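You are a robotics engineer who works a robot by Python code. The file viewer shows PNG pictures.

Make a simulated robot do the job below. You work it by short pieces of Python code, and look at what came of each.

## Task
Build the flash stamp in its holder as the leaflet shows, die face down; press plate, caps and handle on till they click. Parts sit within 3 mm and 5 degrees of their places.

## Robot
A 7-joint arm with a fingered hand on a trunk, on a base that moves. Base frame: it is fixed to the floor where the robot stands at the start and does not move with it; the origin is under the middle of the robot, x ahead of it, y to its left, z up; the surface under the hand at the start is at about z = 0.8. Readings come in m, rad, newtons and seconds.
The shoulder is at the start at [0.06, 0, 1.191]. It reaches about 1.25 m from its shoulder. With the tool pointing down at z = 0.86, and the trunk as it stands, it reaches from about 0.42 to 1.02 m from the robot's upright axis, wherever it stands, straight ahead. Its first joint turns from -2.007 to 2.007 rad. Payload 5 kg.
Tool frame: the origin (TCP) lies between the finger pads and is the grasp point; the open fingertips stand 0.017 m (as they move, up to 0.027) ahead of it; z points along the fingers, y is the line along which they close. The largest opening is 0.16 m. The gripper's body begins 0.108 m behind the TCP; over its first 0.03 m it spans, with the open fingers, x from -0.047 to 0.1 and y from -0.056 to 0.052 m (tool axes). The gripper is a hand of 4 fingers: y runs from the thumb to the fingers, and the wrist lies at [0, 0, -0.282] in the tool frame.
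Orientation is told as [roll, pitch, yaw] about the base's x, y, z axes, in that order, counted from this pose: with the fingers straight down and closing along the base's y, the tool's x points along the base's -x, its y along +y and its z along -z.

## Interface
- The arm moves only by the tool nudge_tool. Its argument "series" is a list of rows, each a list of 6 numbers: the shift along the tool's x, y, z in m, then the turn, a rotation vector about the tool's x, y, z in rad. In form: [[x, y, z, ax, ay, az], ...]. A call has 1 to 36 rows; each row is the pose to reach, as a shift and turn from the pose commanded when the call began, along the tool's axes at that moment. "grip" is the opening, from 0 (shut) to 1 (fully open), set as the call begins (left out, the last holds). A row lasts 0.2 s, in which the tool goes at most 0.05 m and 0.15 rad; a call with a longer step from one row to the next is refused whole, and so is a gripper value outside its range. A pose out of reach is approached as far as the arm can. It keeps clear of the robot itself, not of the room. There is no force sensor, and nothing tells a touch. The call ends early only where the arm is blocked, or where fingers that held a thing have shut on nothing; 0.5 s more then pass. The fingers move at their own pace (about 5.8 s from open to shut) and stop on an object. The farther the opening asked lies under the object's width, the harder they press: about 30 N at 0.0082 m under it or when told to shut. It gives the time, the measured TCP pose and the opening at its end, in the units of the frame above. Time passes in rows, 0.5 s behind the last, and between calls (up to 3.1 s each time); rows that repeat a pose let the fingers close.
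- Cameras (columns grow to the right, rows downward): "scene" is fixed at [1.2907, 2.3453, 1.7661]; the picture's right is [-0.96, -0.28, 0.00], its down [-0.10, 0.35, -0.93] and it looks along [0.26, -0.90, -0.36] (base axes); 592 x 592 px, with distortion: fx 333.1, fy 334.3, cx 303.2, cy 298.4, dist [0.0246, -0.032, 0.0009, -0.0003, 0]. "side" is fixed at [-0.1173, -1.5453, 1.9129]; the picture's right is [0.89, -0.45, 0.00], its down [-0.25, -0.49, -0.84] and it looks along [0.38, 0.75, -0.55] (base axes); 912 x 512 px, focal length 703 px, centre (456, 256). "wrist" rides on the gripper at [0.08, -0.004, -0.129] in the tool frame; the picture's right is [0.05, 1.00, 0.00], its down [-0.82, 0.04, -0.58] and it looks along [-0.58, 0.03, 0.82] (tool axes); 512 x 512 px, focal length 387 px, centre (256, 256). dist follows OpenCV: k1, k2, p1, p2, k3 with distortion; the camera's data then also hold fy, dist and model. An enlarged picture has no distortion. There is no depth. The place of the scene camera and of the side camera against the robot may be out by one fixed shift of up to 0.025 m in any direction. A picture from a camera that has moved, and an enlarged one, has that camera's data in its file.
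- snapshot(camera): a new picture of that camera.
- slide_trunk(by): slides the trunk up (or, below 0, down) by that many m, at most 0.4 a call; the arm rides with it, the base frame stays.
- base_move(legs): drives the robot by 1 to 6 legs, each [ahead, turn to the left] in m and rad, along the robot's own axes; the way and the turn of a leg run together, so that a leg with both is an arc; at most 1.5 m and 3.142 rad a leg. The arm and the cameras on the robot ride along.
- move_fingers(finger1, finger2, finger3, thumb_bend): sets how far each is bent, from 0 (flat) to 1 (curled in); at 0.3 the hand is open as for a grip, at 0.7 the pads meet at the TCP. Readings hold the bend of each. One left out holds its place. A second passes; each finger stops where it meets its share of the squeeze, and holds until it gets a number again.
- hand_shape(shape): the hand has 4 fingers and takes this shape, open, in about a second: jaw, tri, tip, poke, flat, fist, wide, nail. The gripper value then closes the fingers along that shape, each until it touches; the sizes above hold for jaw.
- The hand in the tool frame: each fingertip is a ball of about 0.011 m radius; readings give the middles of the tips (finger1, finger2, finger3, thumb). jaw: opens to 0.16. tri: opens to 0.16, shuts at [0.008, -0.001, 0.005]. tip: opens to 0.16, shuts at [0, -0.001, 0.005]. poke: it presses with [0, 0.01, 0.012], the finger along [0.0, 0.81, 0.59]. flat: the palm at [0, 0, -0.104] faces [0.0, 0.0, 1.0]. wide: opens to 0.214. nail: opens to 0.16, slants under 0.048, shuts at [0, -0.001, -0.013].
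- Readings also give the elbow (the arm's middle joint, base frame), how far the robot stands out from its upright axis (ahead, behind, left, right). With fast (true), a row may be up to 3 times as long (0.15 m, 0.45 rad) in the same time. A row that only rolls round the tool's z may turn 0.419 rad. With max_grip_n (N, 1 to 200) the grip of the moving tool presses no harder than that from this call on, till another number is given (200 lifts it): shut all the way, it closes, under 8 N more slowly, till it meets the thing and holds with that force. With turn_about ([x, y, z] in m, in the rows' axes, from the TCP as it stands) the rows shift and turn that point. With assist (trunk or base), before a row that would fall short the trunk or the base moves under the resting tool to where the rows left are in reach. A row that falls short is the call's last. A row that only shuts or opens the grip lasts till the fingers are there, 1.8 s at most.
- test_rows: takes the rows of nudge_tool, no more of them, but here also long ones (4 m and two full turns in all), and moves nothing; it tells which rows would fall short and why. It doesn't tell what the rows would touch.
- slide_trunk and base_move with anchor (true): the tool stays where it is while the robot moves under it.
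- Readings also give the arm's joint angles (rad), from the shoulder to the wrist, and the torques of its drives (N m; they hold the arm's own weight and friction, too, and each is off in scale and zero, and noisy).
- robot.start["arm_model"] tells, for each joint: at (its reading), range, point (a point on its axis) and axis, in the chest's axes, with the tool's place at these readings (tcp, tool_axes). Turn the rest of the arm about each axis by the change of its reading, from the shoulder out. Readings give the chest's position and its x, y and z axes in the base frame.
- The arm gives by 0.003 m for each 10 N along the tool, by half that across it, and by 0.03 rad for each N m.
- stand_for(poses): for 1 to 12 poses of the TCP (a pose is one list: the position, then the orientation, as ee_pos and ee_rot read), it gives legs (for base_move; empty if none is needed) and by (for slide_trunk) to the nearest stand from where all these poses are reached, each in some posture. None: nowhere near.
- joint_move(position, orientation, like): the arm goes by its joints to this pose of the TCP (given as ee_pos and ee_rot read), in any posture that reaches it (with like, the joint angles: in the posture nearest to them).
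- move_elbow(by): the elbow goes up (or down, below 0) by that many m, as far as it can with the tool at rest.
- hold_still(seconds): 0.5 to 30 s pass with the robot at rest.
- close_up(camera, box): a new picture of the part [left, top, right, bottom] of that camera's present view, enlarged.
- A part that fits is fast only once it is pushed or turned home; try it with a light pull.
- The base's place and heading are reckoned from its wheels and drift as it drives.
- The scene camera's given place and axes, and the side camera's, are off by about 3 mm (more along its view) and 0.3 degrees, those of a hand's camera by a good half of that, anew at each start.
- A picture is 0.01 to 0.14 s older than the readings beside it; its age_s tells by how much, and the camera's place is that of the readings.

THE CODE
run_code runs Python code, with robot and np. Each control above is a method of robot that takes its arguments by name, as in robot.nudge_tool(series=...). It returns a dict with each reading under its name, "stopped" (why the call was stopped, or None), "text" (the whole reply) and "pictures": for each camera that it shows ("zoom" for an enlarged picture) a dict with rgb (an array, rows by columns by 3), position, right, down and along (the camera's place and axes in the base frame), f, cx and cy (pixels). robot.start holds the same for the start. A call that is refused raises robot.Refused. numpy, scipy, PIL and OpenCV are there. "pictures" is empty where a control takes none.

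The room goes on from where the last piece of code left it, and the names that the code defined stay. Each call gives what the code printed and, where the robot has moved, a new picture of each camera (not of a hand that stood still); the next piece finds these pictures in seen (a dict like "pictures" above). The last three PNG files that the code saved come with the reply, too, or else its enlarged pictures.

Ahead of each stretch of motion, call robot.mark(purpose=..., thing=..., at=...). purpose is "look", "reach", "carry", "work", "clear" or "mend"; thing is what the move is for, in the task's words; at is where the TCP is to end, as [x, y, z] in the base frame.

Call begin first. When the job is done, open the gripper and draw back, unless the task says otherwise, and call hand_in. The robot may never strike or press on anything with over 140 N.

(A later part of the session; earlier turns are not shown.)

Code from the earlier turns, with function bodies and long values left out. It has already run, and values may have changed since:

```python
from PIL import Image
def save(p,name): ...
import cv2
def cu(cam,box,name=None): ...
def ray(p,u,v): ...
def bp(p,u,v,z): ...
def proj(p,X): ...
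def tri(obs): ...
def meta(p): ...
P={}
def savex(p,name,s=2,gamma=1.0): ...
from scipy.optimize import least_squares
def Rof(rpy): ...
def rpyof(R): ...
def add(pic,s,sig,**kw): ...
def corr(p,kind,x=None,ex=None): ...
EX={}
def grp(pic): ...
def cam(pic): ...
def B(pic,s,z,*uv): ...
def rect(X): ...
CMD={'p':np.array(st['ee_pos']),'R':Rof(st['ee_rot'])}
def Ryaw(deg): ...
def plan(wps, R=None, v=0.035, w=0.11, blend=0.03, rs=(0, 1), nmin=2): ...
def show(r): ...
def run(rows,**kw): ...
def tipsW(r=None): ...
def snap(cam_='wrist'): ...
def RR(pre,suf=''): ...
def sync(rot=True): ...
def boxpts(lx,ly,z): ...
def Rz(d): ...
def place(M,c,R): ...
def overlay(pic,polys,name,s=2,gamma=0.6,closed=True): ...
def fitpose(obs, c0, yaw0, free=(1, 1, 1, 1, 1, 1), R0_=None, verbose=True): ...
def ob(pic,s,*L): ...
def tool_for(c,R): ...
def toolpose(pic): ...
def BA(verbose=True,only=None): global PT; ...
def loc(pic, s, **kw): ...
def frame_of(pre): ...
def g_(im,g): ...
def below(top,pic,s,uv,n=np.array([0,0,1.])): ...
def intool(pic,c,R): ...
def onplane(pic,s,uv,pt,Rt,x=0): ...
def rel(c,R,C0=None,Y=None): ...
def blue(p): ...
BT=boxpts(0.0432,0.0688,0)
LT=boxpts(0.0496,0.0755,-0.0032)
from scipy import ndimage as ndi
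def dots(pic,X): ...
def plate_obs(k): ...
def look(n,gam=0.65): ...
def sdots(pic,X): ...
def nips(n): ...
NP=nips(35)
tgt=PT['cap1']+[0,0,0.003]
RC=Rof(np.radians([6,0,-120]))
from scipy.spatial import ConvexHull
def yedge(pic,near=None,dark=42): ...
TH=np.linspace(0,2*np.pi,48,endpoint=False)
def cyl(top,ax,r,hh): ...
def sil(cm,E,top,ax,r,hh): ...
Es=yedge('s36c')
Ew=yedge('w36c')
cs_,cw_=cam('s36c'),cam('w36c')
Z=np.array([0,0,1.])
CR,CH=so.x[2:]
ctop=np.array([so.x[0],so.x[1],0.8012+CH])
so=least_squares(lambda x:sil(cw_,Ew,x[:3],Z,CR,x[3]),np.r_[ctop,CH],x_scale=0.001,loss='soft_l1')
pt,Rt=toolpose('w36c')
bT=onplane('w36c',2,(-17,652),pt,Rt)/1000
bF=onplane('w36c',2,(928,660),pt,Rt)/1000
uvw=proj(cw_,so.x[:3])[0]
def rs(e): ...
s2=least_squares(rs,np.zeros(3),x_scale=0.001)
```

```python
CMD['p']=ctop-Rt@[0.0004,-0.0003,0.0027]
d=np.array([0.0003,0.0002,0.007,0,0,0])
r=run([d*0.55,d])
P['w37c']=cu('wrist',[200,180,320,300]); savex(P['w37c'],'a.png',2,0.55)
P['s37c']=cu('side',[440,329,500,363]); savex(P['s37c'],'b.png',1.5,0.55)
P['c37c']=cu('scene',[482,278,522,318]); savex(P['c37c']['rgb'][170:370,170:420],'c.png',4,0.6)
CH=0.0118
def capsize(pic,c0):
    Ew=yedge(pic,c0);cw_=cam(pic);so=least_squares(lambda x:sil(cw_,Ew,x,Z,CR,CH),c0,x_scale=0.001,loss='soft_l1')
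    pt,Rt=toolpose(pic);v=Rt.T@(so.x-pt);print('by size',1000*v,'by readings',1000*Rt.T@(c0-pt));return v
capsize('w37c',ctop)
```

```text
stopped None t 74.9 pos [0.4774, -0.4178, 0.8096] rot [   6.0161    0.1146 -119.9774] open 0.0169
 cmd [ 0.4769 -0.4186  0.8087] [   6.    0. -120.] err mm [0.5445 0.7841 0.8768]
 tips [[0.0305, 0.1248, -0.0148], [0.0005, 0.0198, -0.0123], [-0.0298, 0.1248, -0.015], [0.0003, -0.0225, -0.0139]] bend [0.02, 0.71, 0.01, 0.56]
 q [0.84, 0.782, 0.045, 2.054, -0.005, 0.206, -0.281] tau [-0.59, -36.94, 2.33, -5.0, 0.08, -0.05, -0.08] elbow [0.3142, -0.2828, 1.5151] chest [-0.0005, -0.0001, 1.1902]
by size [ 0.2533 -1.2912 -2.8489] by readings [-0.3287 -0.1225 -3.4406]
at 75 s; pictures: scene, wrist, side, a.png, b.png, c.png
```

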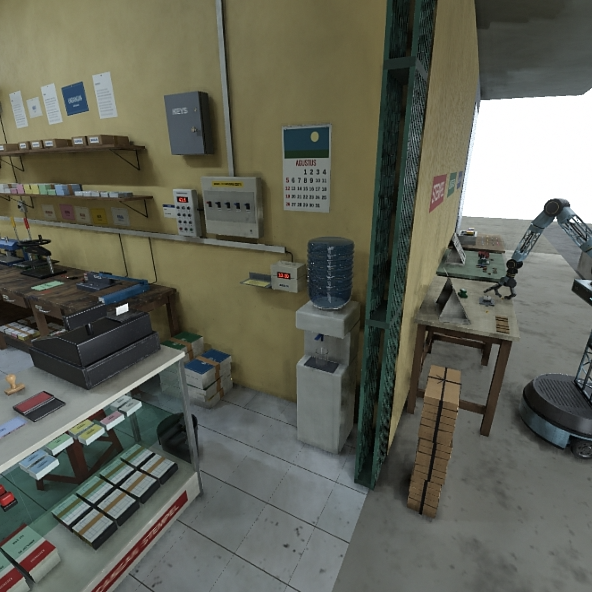

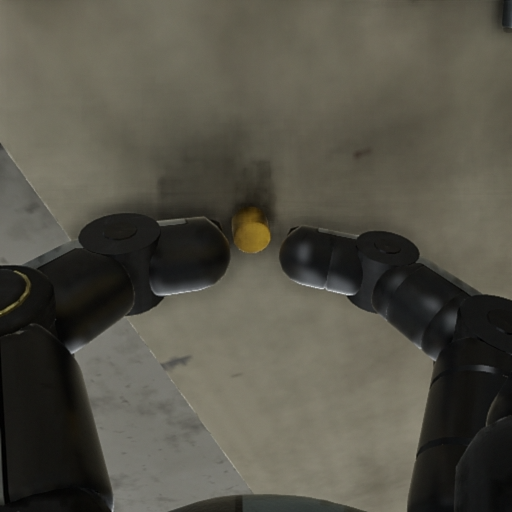

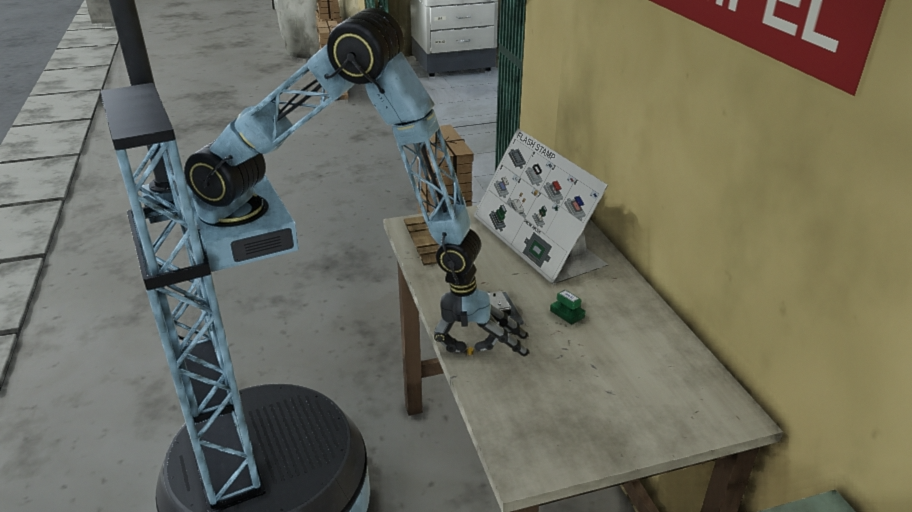

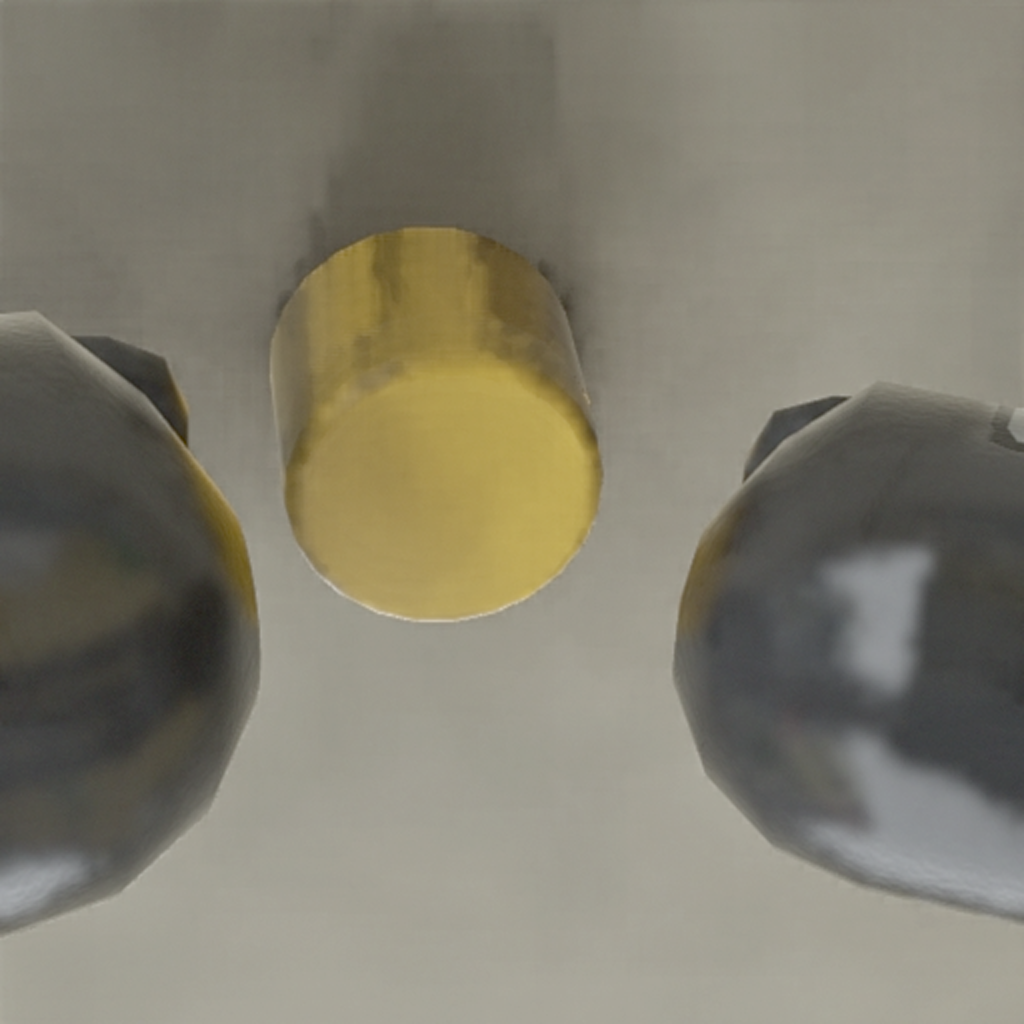

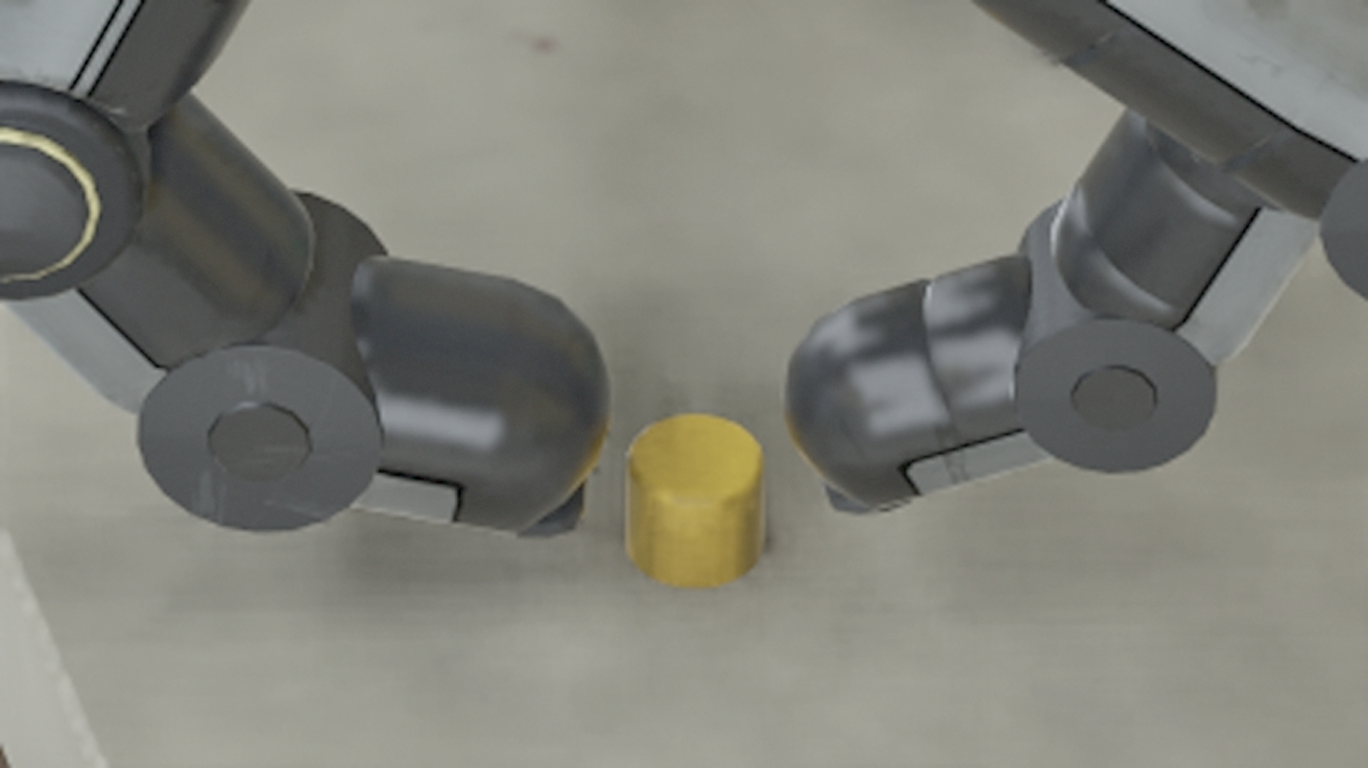

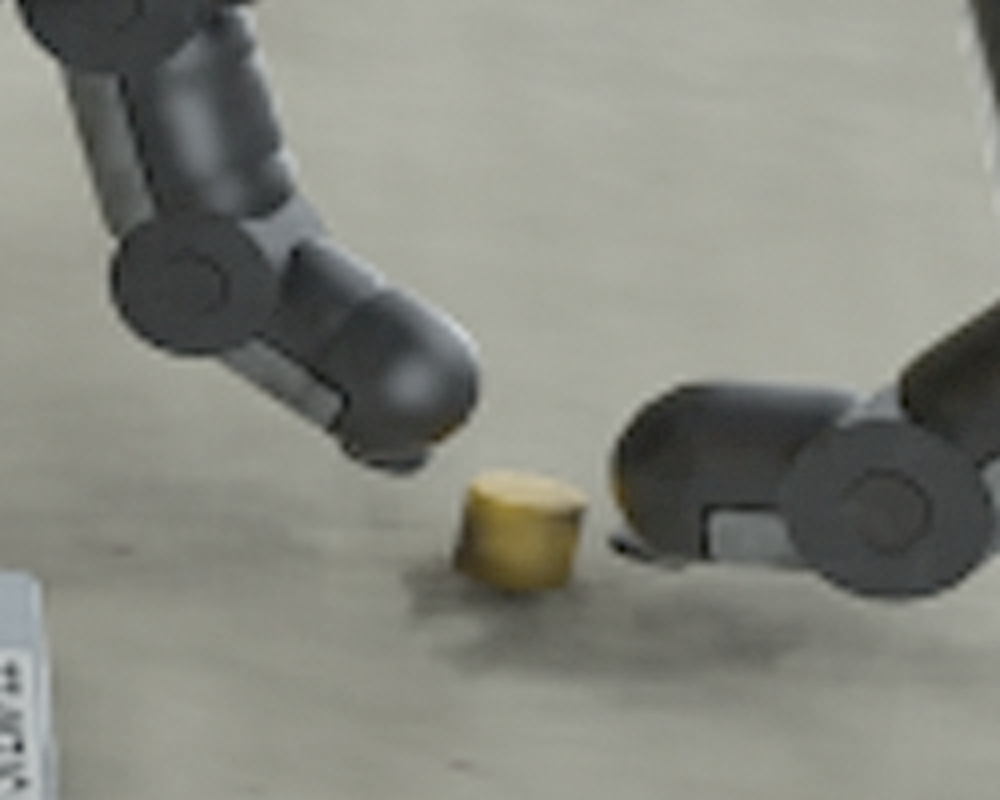

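```python
r=run([[0.0002,-0.0006,0.0013,0,0,0]]*6,grip=0,max_grip_n=6)
P['w38c']=cu('wrist',[200,180,320,300]); savex(P['w38c'],'a.png',2,0.55)
P['s38c']=cu('side',[440,329,500,363]); savex(P['s38c'],'b.png',1.5,0.55)
P['c38c']=cu('scene',[482,278,522,318]); savex(P['c38c']['rgb'][170:370,170:420],'c.png',4,0.6)
```

```text
stopped None t 76.6 pos [0.4773, -0.4176, 0.8058] rot [   6.0161    0.1146 -119.9774] open 0.0058
 cmd [ 0.4766 -0.4182  0.8074] [   6.    0. -120.] err mm [ 0.7436  0.5804 -1.5676]
 tips [[0.0295, 0.1057, -0.0018], [0.0, 0.0127, -0.0117], [-0.0297, 0.1057, -0.0011], [-0.0004, -0.0171, -0.0143]] bend [0.18, 0.73, 0.18, 0.59]
 q [0.84, 0.784, 0.045, 2.056, -0.005, 0.202, -0.281] tau [-0.82, -37.18, 3.02, -5.16, 0.07, 0.02, 0.01] elbow [0.3197, -0.2857, 1.5121] chest [-0.0005, -0.0002, 1.1902]
at 77 s; pictures: scene, wrist, side, a.png, b.png, c.png
```

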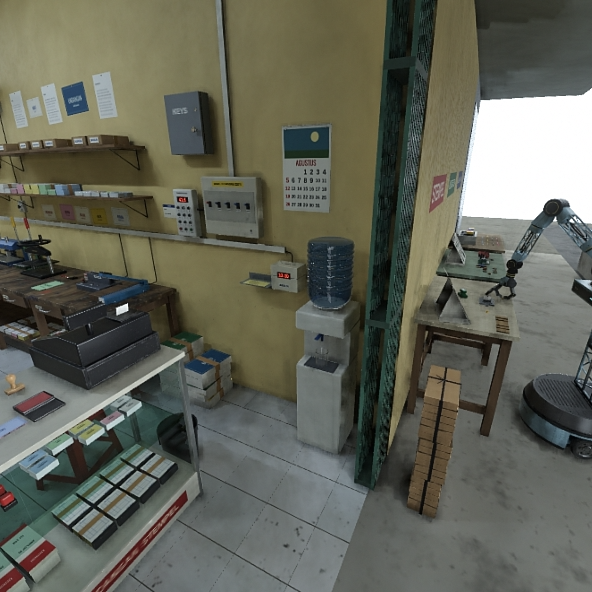

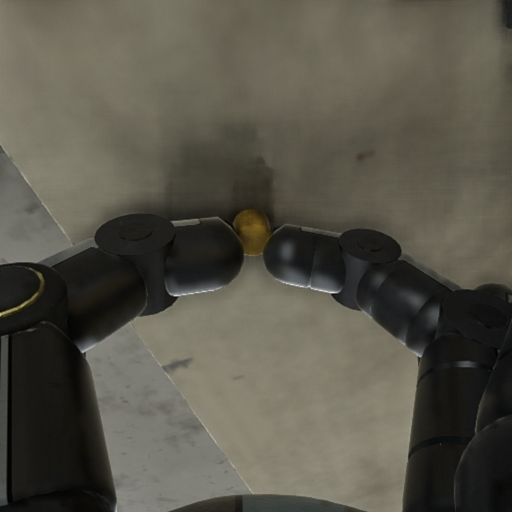

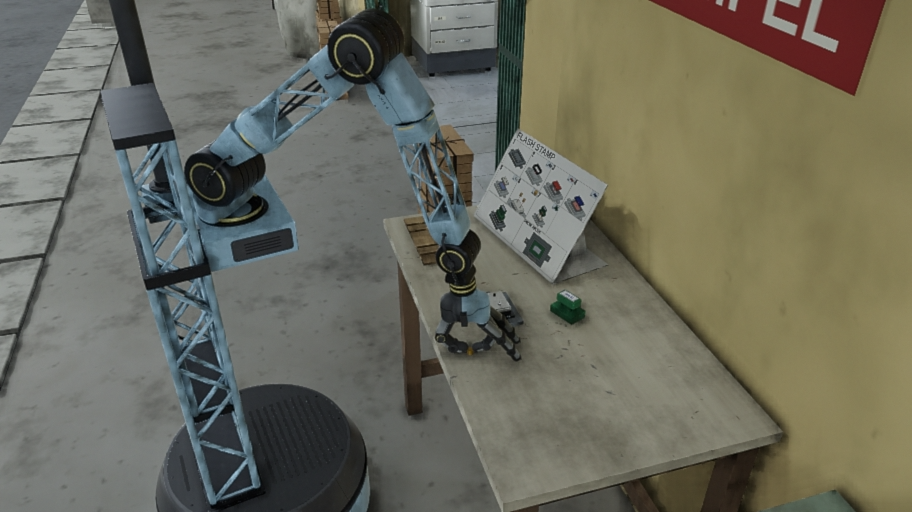

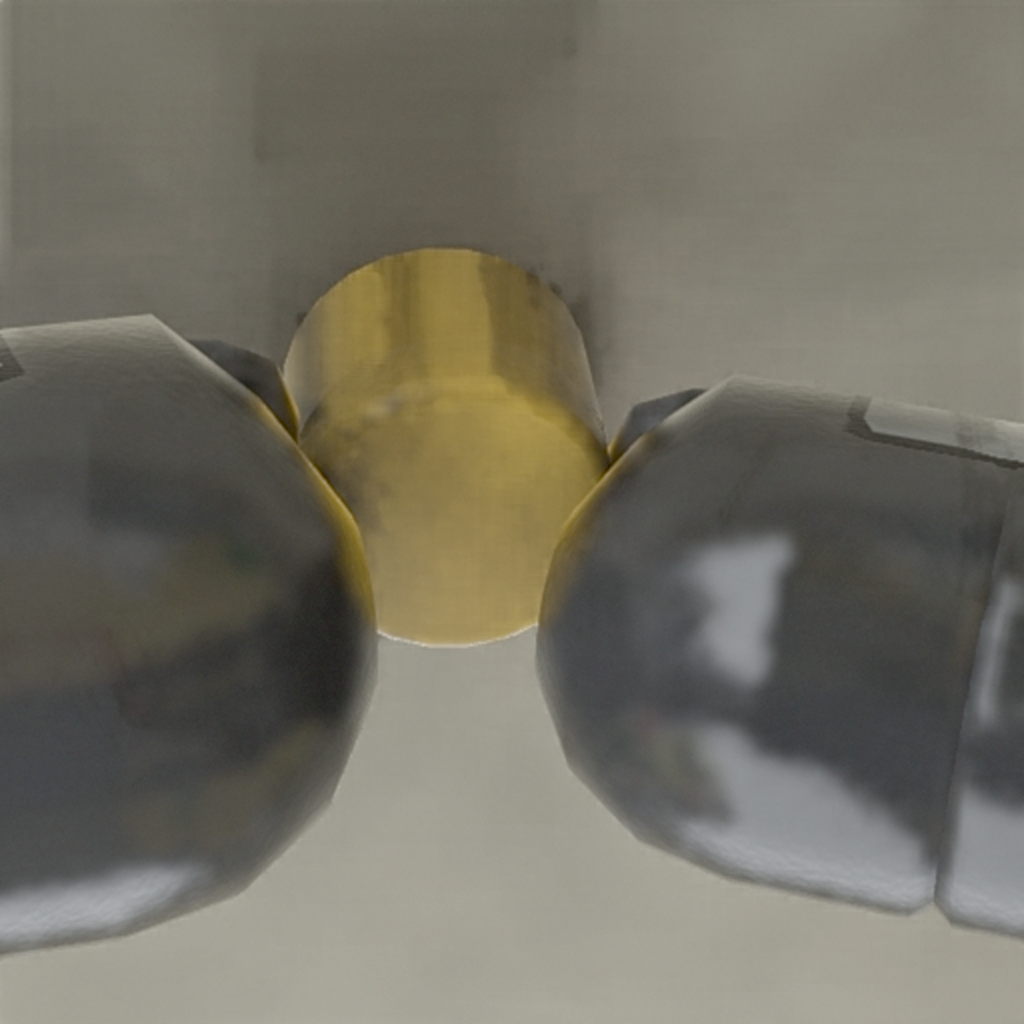

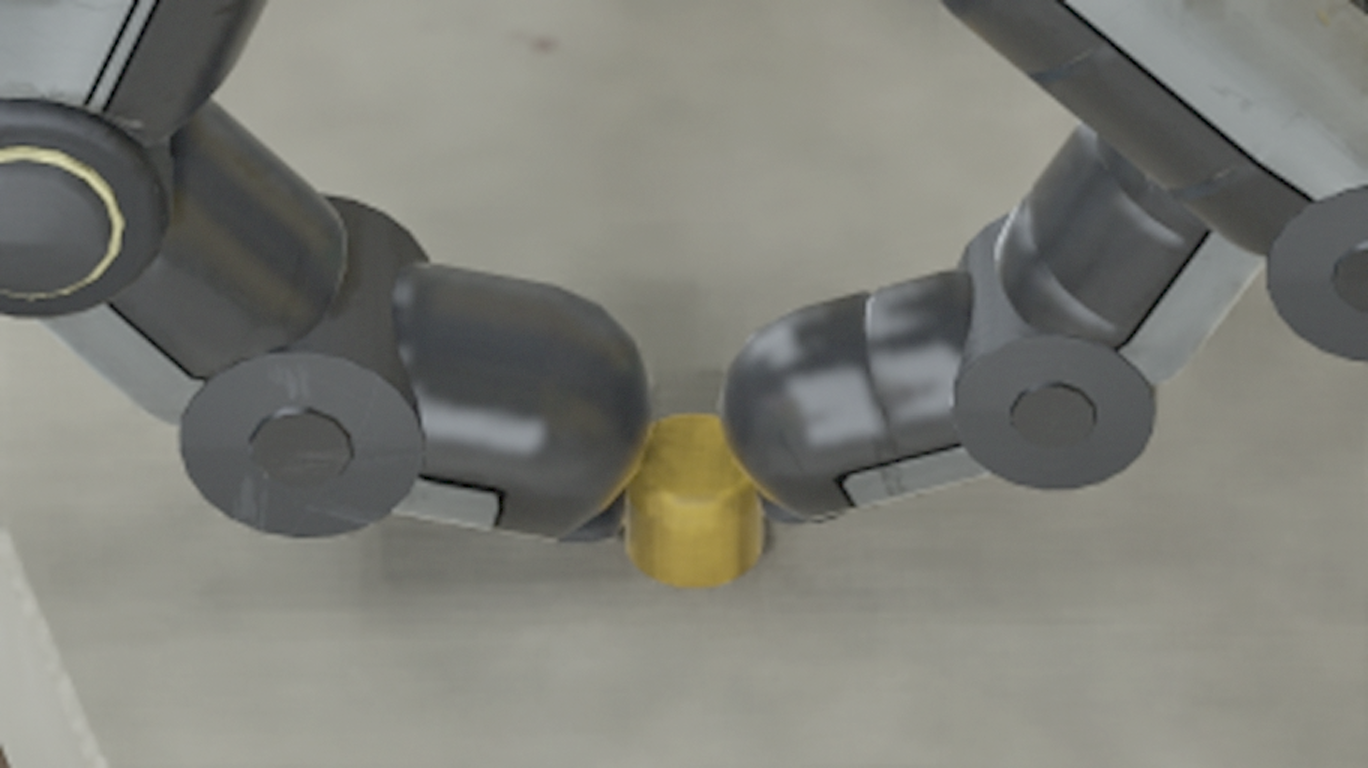

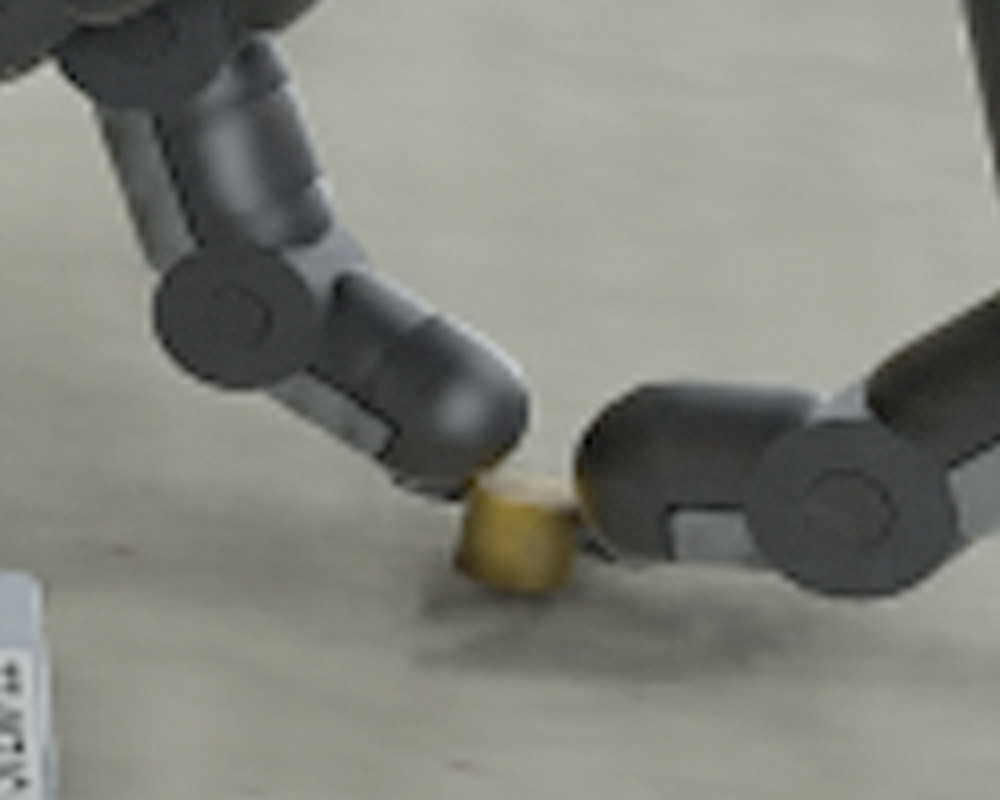

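```python
CAPT=np.array([0.0,-0.001,-0.0045])
CMD['p']=ctop-CMD['R']@CAPT
tgt=NP[0]+[0,0,CH+0.004]-CMD['R']@CAPT
robot.mark(purpose='carry',thing='cap',at=tgt.tolist())
r=run(plan([CMD['p']+[0,0,0.024]],v=0.008))
P['w39c']=cu('wrist',[200,180,320,300]); savex(P['w39c'],'a.png',2,0.55)
E0,E1=yedge('w38c'),yedge('w39c');print(E0.min(0),E0.max(0),E1.min(0),E1.max(0))
if abs(E0[:,1].min()-E1[:,1].min())<8:
    r=run(plan([CMD['p']+[0.01,0.01,0.05],tgt+[-0.004,-0.003,0.022],tgt],v=0.022,blend=0.04))
    P['w40f']=cu('wrist',[120,0,400,280]); savex(P['w40f'],'a.png',2,0.65)
    P['w40c']=cu('wrist',[200,180,320,300])
    P['s40t']=cu('side',[452,274,542,325]); savex(P['s40t'],'b.png',1.5,0.65)
    P['c40t']=cu('scene',[462,275,512,325]); savex(P['c40t']['rgb'][150:350,170:420],'c.png',4,0.65)
```

```text
stopped None t 78.1 pos [0.4774, -0.4174, 0.8314] rot [   6.0161    0.1146 -119.9774] open 0.0057
 cmd [ 0.4774 -0.4188  0.8326] [   6.    0. -120.] err mm [ 0.0396  1.3534 -1.1774]
 tips [[0.0293, 0.0973, 0.0042], [0.0, 0.0127, -0.0117], [-0.0297, 0.0943, 0.0038], [0.0008, -0.0166, -0.013]] bend [0.25, 0.73, 0.27, 0.59]
 q [0.84, 0.738, 0.047, 2.065, -0.003, 0.237, -0.281] tau [0.33, -37.25, 2.53, -5.72, 0.08, 0.02, -0.09] elbow [0.3065, -0.272, 1.5327] chest [-0.0004, -0.0002, 1.1902]
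[189.3281 311.9476] [266.7227 322.    ] [147.0723 124.    ] [316.9996 321.    ]
at 78 s; pictures: scene, wrist, side, a.png
```

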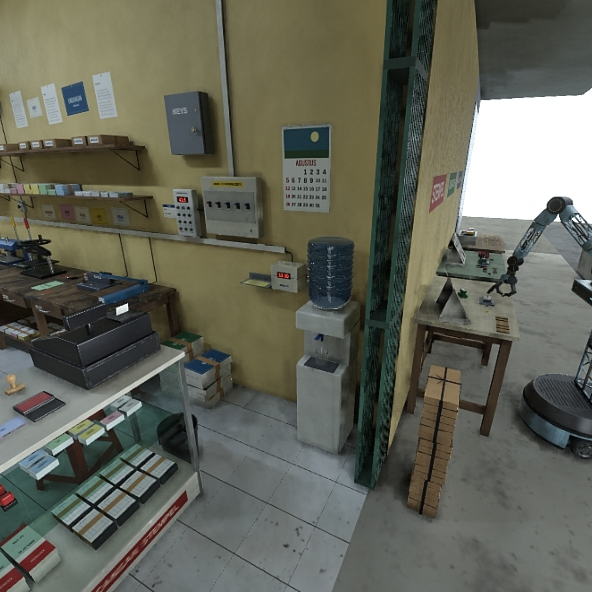

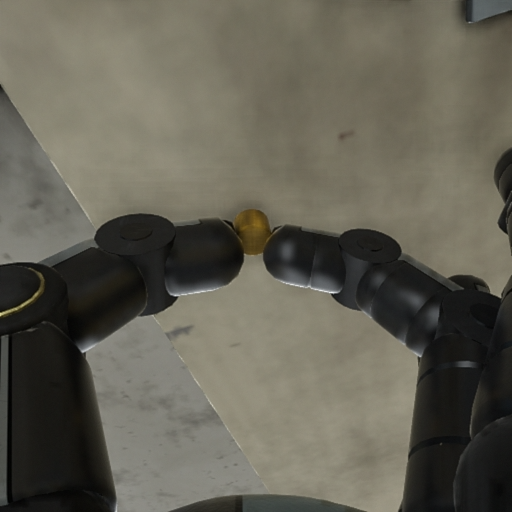

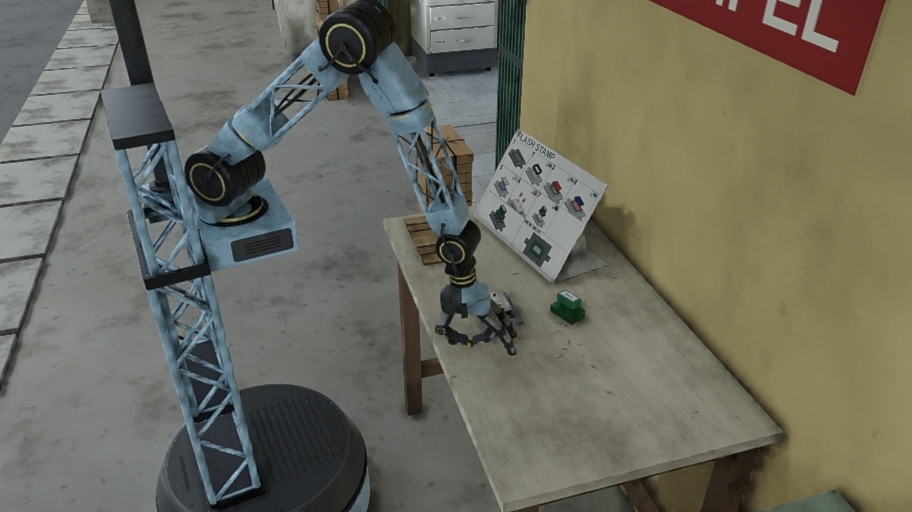

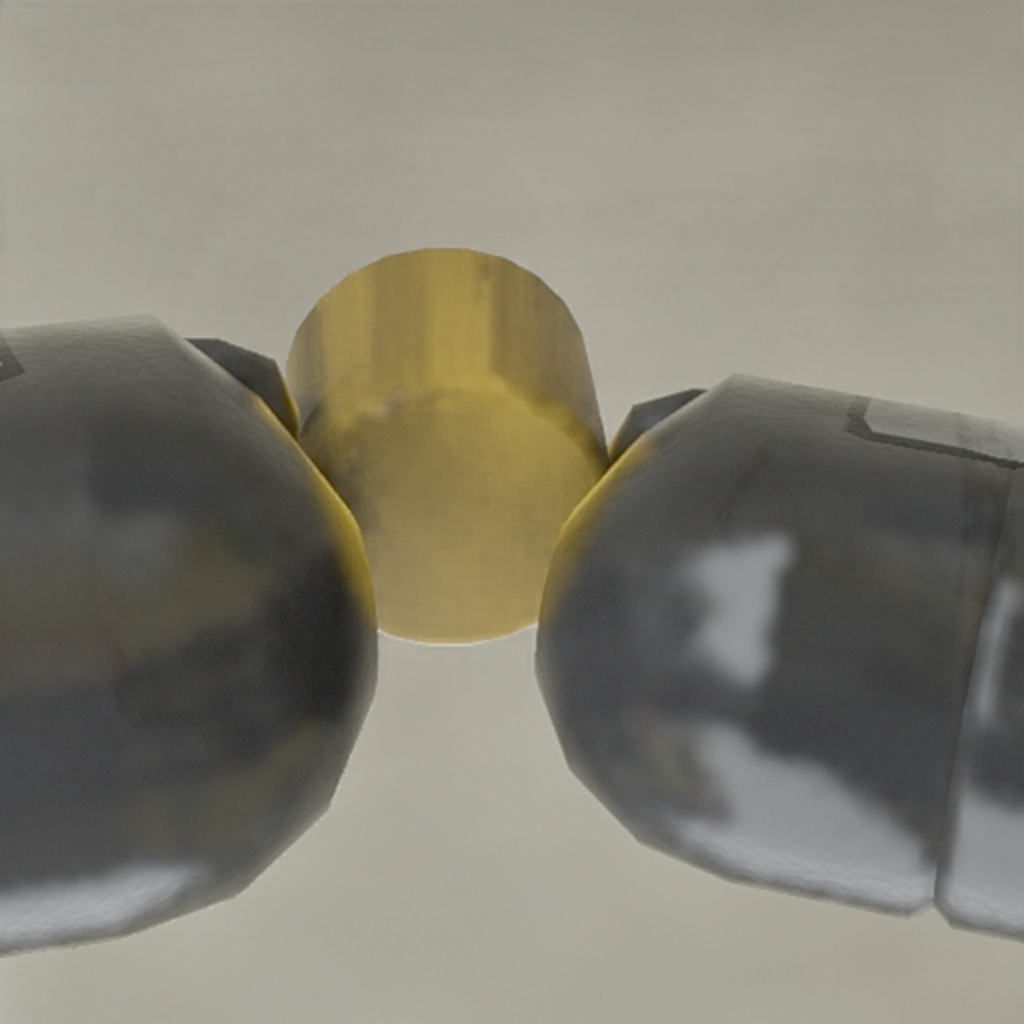

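```python
r=run(plan([CMD['p']+[0.01,0.01,0.05],tgt+[-0.004,-0.003,0.022],tgt],v=0.022,blend=0.04))
def lookc(n,gam=0.65):
    P[f'w{n}f']=cu('wrist',[120,0,400,280]); savex(P[f'w{n}f'],'a.png',2,gam)
    P[f'w{n}c']=cu('wrist',[200,180,320,300])
    P[f's{n}t']=cu('side',[452,274,542,325]); savex(P[f's{n}t'],'b.png',1.5,gam)
    P[f'c{n}t']=cu('scene',[462,275,512,325]); savex(P[f'c{n}t']['rgb'][150:350,170:420],'c.png',4,gam)
lookc(40)
```

```text
stopped None t 80.9 pos [0.6054, -0.3285, 0.8585] rot [   5.9015    0.     -120.092 ] open 0.0057
 cmd [ 0.6058 -0.3304  0.86  ] [   6.    0. -120.] err mm [-0.3826  1.9094 -1.4963]
 tips [[0.0293, 0.0973, 0.0042], [0.0, 0.0127, -0.0117], [-0.0297, 0.0943, 0.0038], [0.0008, -0.0166, -0.013]] bend [0.25, 0.73, 0.27, 0.59]
 q [0.531, 0.731, -0.016, 1.953, 0.037, 0.351, -0.052] tau [-0.07, -38.19, 2.04, -7.18, 0.23, -0.03, -0.13] elbow [0.3743, -0.1889, 1.5338] chest [-0.0004, -0.0001, 1.1902]
at 81 s; pictures: scene, wrist, side, a.png, b.png, c.png
```

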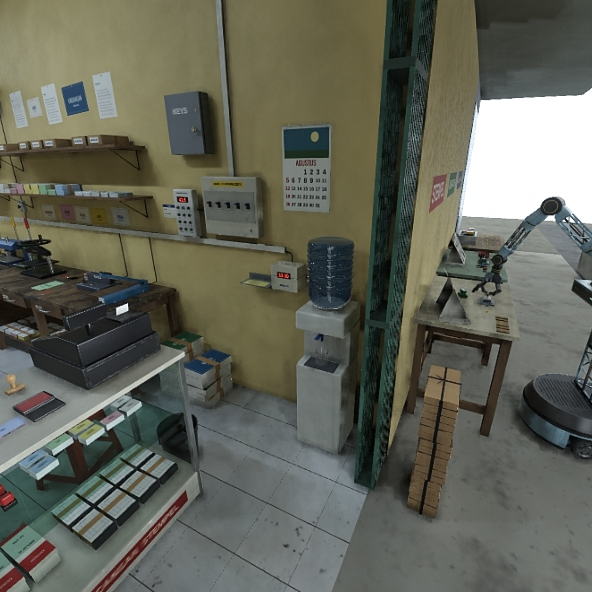

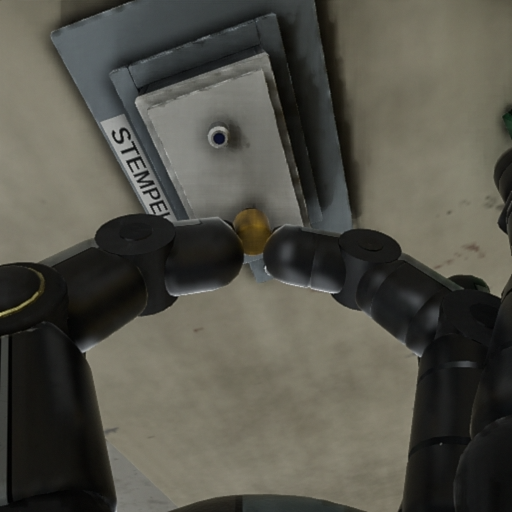

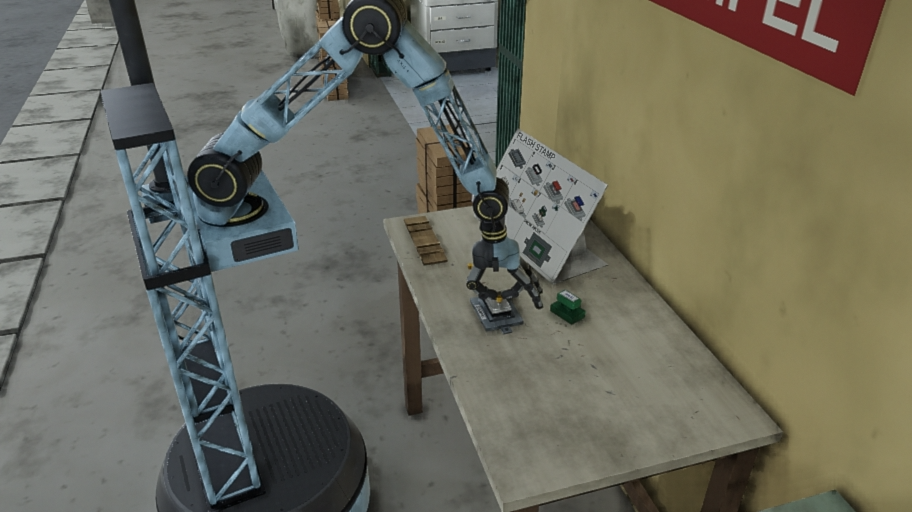

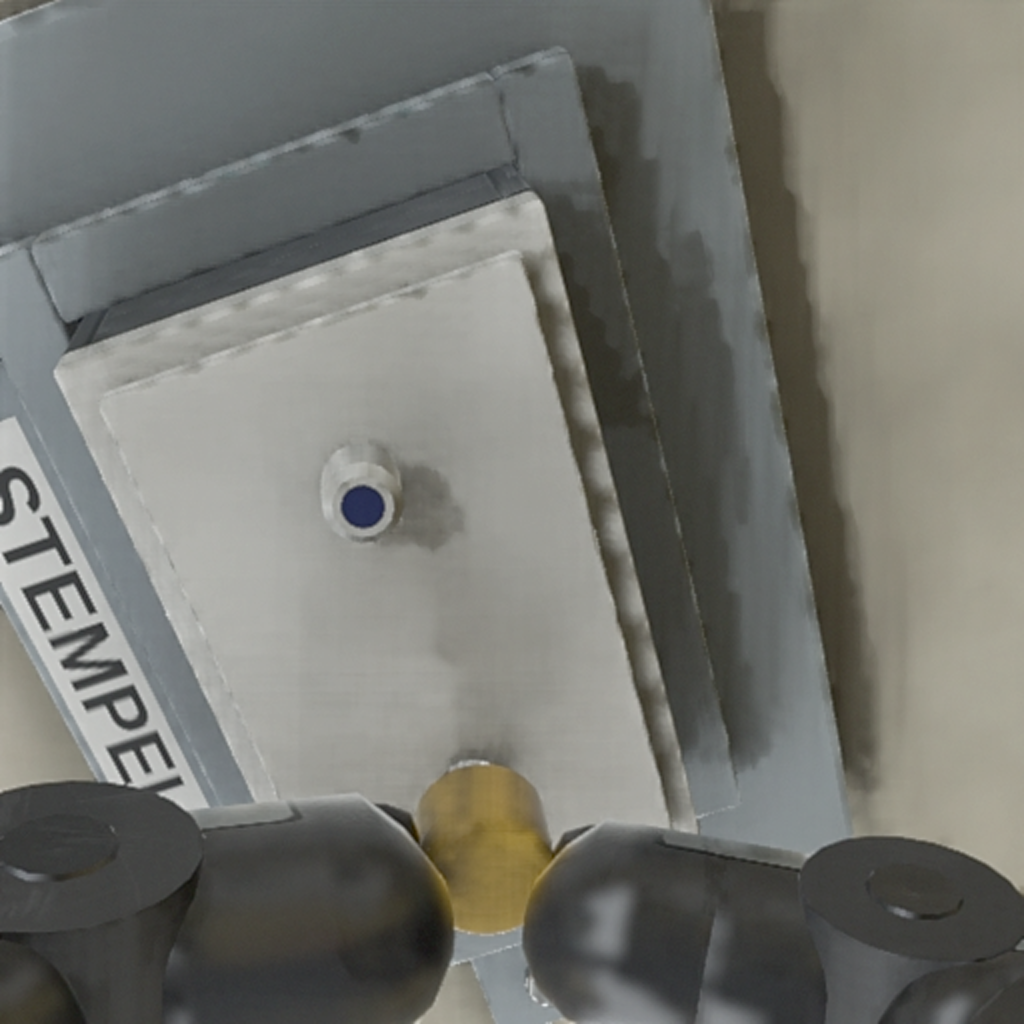

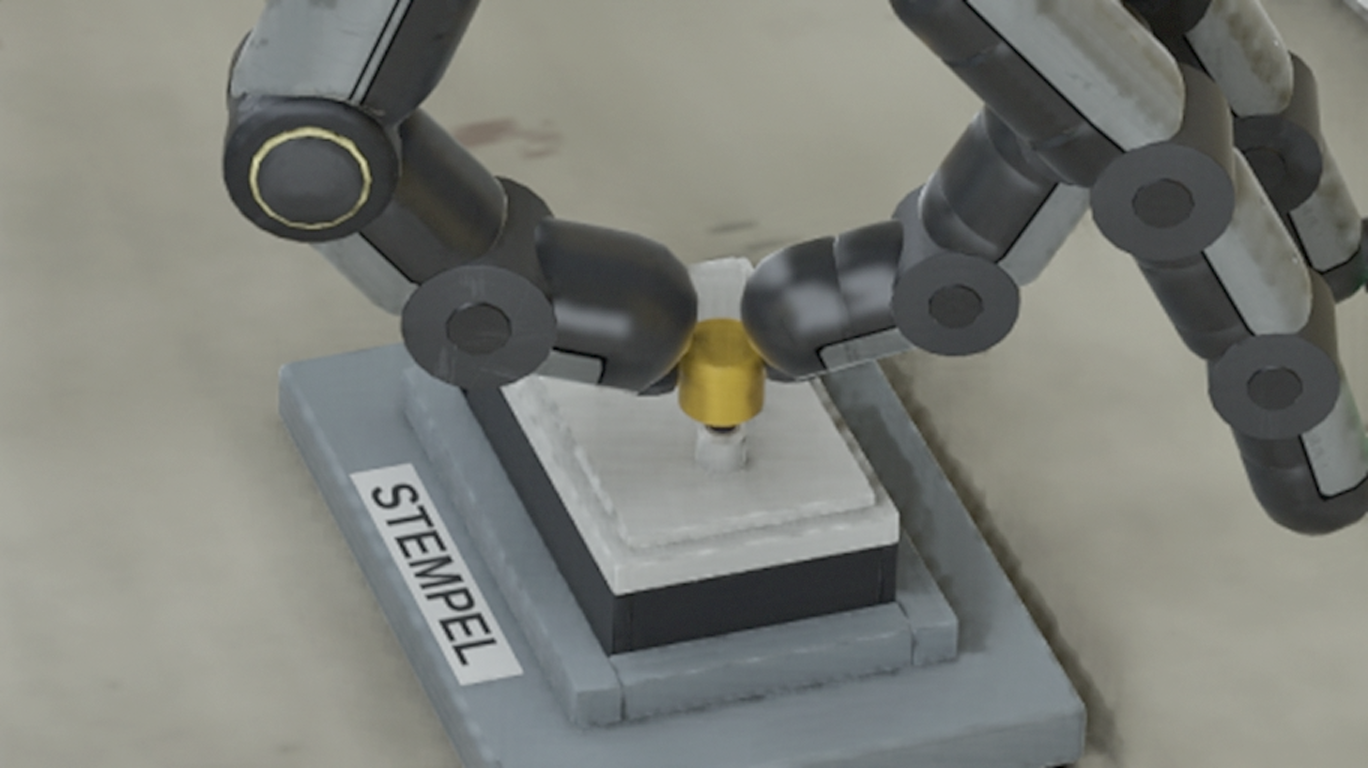

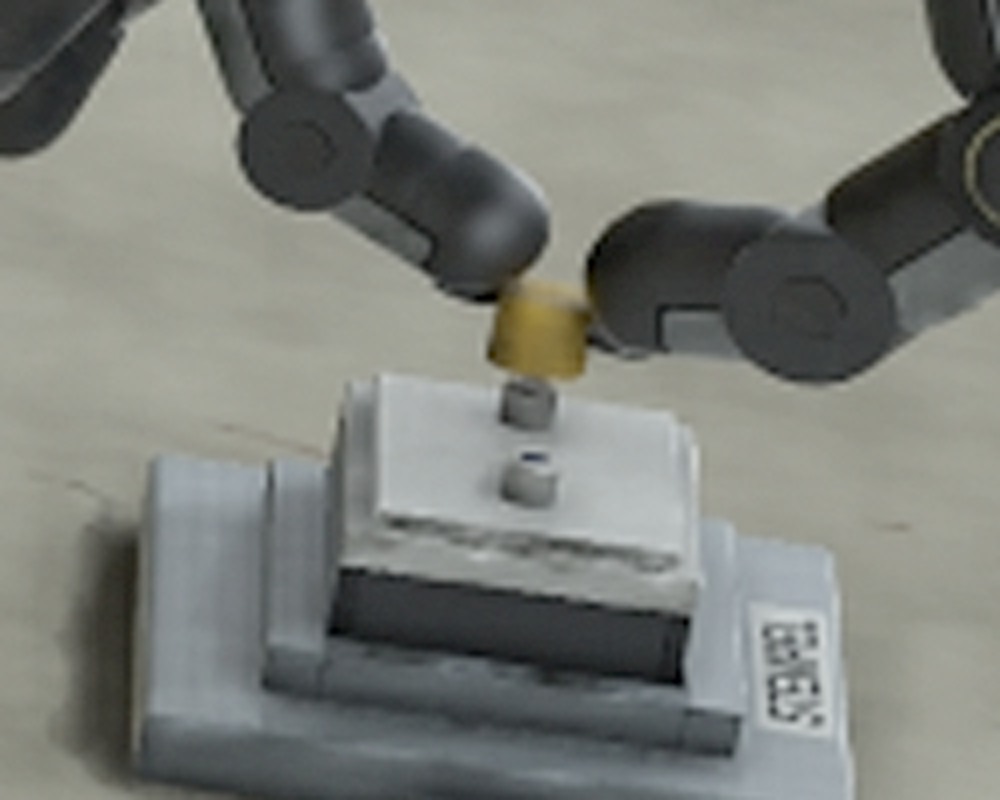

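```python
PT['N1'],PT['N2']=NP
o=ob('w35f',2,(BT[3],(305,305)),(BT[2],(696,322)),(LT[3],(276,263)),(LT[2],(727,287)))
zb=NP[0][2]-0.0072
for n,(pc_,m,u,v) in zip(['bt_nr','bt_fr','lt_nr','lt_fr'],o): PT[n]=bp(cam('w35f'),u,v,zb+m[2])
REF=dict(N2=(362.5,507),bt_nr=(99,400),bt_fr=(521,253),lt_nr=(53,371),lt_fr=(542,200),p_nr=(68,325),p_fr=(517,162),st4=(15,416),po_fr=(570,53),po_fl=(740,803))
pt,Rt=loc('w40f',2,**REF)
def edges(pic,near):
    # yellow outline points that border on something lighter than the fingers, sub-pixel
    a=P[pic]['rgb'].astype(float);s=(a[...,0]-a[...,2])/(a[...,0]+a[...,2]+12)
    return yedge(pic,near,dark=48)
def capfit(n,nip,z=0.004,tilt=True):
    c0=nip+[0,0,CH+z];Ew=edges(f'w{n}c',c0);Es=edges(f's{n}t',c0);cw_,cs_=cam(f'w{n}c'),cam(f's{n}t')
    def f(x):
        ax=np.array([x[3],x[4],1]);return np.r_[sil(cw_,Ew,x[:3],ax,CR,CH)-x[5],sil(cs_,Es,x[:3],ax,CR,CH)-x[6],x[3:5]/(0.03 if tilt else 1e-4),x[5:]/0.5]
    so=least_squares(f,np.r_[c0,0,0,0,0],x_scale=[0.001]*3+[0.01]*2+[1,1],loss='soft_l1');so=least_squares(f,so.x,x_scale=[0.001]*3+[0.01]*2+[1,1],loss='cauchy');x=so.x
    bot=x[:3]-np.array([x[3],x[4],1])*CH;pt,Rt=toolpose(f'w{n}c');Ry=Ryaw(np.degrees(rpyof(Rt)[2]))
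    print(len(Ew),len(Es),'res',np.median(np.abs(so.fun)).round(2),x[5:],'tilt deg',np.degrees(x[3:5]),'top in tool',1000*Rt.T@(x[:3]-pt));print(' bottom-nipple world mm',1000*(bot-nip),'level tool axes',1000*Ry.T@(bot-nip))
    return bot-nip
e=capfit(40,NP[0])
def autoloc(pic,ref,D):
    g0=cv2.cvtColor(g_(P[ref]['rgb'],0.6),cv2.COLOR_RGB2GRAY);g1=cv2.cvtColor(g_(P[pic]['rgb'],0.6),cv2.COLOR_RGB2GRAY)
    N=list(D);p0=(np.array([D[n] for n in N])/2-0.5).astype(np.float32);X=np.array([PT[n] for n in N])
    EX.pop(grp(pic),None);p1=(p0+proj(cam(pic),X)-proj(cam(ref),X)).astype(np.float32)
    p1,s_,_=cv2.calcOpticalFlowPyrLK(g0,g1,p0.reshape(-1,1,2),p1.reshape(-1,1,2),winSize=(19,19),maxLevel=1,flags=cv2.OPTFLOW_USE_INITIAL_FLOW)
    return loc(pic,2,**{n:tuple((q+0.5)*2) for n,q,k in zip(N,p1[:,0],s_.ravel()) if k and q.min()>9})
```

```text
w40f ex [ 0.0005  0.001  -0.0006  0.0021 -0.0006  0.0011] res [ 0.8 -0.5 -0.7  1.2 -0.2  0.5  0.3 -0.6  0.4  0.9 -1.3 -1.2 -0.4 -0.
  0.7 -0.1 -0.3 -0.1  0.8 -0.7]
 tool [ 0.6064 -0.3283  0.8598] [   5.9986    0.0663 -119.8878]
241 108 res 0.7 [-1.2485 -0.6687] tilt deg [-20.0987  -6.0927] top in tool [-1.7521 -2.3099 -4.0314]
 bottom-nipple world mm [2.7588 2.4366 3.1915] level tool axes [ 3.4872  1.1778 -3.1915]
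at 81 s; pictures: none, as the robot has not moved
```

```python
def radial(pic,top,ax,angs,span=7):
    # sub-pixel outline: strongest fall of yellowness along the normals of the predicted outline
    a=P[pic]['rgb'].astype(float);s=ndi.gaussian_filter((a[...,0]-a[...,2]),0.7)
    uv=proj(cam(pic),np.vstack(cyl(top,ax,CR,CH)));out=[]
    for t in np.radians(angs):
        n=np.array([np.cos(t),np.sin(t)]);p=uv[np.argmax(uv@n)];ts=np.arange(-span,span,0.1)
        v=ndi.map_coordinates(s,(p+np.outer(ts,n)-0.5).T[::-1],order=3);k=np.argmin(np.gradient(v));out.append(p+ts[k]*n)
    return np.array(out)
AW=np.r_[np.arange(-150,-14,7.5),np.arange(72,110,6)];AS=np.r_[np.arange(8,173,7.5),np.arange(-105,-74,7.5)]
def capfit(n,nip,z=0.004,sig=0.02,draw=True):
    pt,Rt=toolpose(f'w{n}c');x=np.r_[pt+Rt@CAPT,0,0,0,0];cw_,cs_=cam(f'w{n}c'),cam(f's{n}t')
    for it in range(3):
        ax=np.array([x[3],x[4],1]);Ew=radial(f'w{n}c',x[:3],ax,AW,[14,6,4][it]);Es=radial(f's{n}t',x[:3],ax,AS,[7,4,3][it])
        def f(x):
            ax=np.array([x[3],x[4],1]);return np.r_[0.5*(sil(cw_,Ew,x[:3],ax,CR,CH)-x[5]),sil(cs_,Es,x[:3],ax,CR,CH)-x[6],x[3:5]/sig,x[5:]/0.7]
        so=least_squares(f,x,x_scale=[0.001]*3+[0.01]*2+[1,1],loss='soft_l1');x=so.x
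    ax=np.array([x[3],x[4],1]);bot=x[:3]-ax*CH;Ry=Ryaw(np.degrees(rpyof(Rt)[2]))
    print('res',np.median(np.abs(so.fun)).round(2),x[5:],'tilt deg',np.degrees(x[3:5]),'top in tool',1000*Rt.T@(x[:3]-pt));print(' bottom-nipple world mm',1000*(bot-nip),'level tool axes',1000*Ry.T@(bot-nip))
    if draw:
        L=list(cyl(x[:3],ax,CR,CH))+list(cyl(nip,Z,0.004,0.0072));overlay(f'w{n}c',L,'a.png',2);overlay(f's{n}t',L,'t.png',5)
        u,v=(proj(cs_,nip)[0]*5).astype(int);Image.open('t.png').crop((u-500,v-450,u+500,v+250)).save('b.png');import os;os.remove('t.png')
    return bot-nip
e=capfit(40,NP[0])
```

```text
res 0.26 [ 0.3334 -0.1518] tilt deg [-1.2797 -0.2576] top in tool [-0.1604 -0.8432 -4.3595]
 bottom-nipple world mm [0.9108 1.9045 3.6729] level tool axes [ 2.1051 -0.1593 -3.6729]
at 81 s; pictures: a.png, b.png
```

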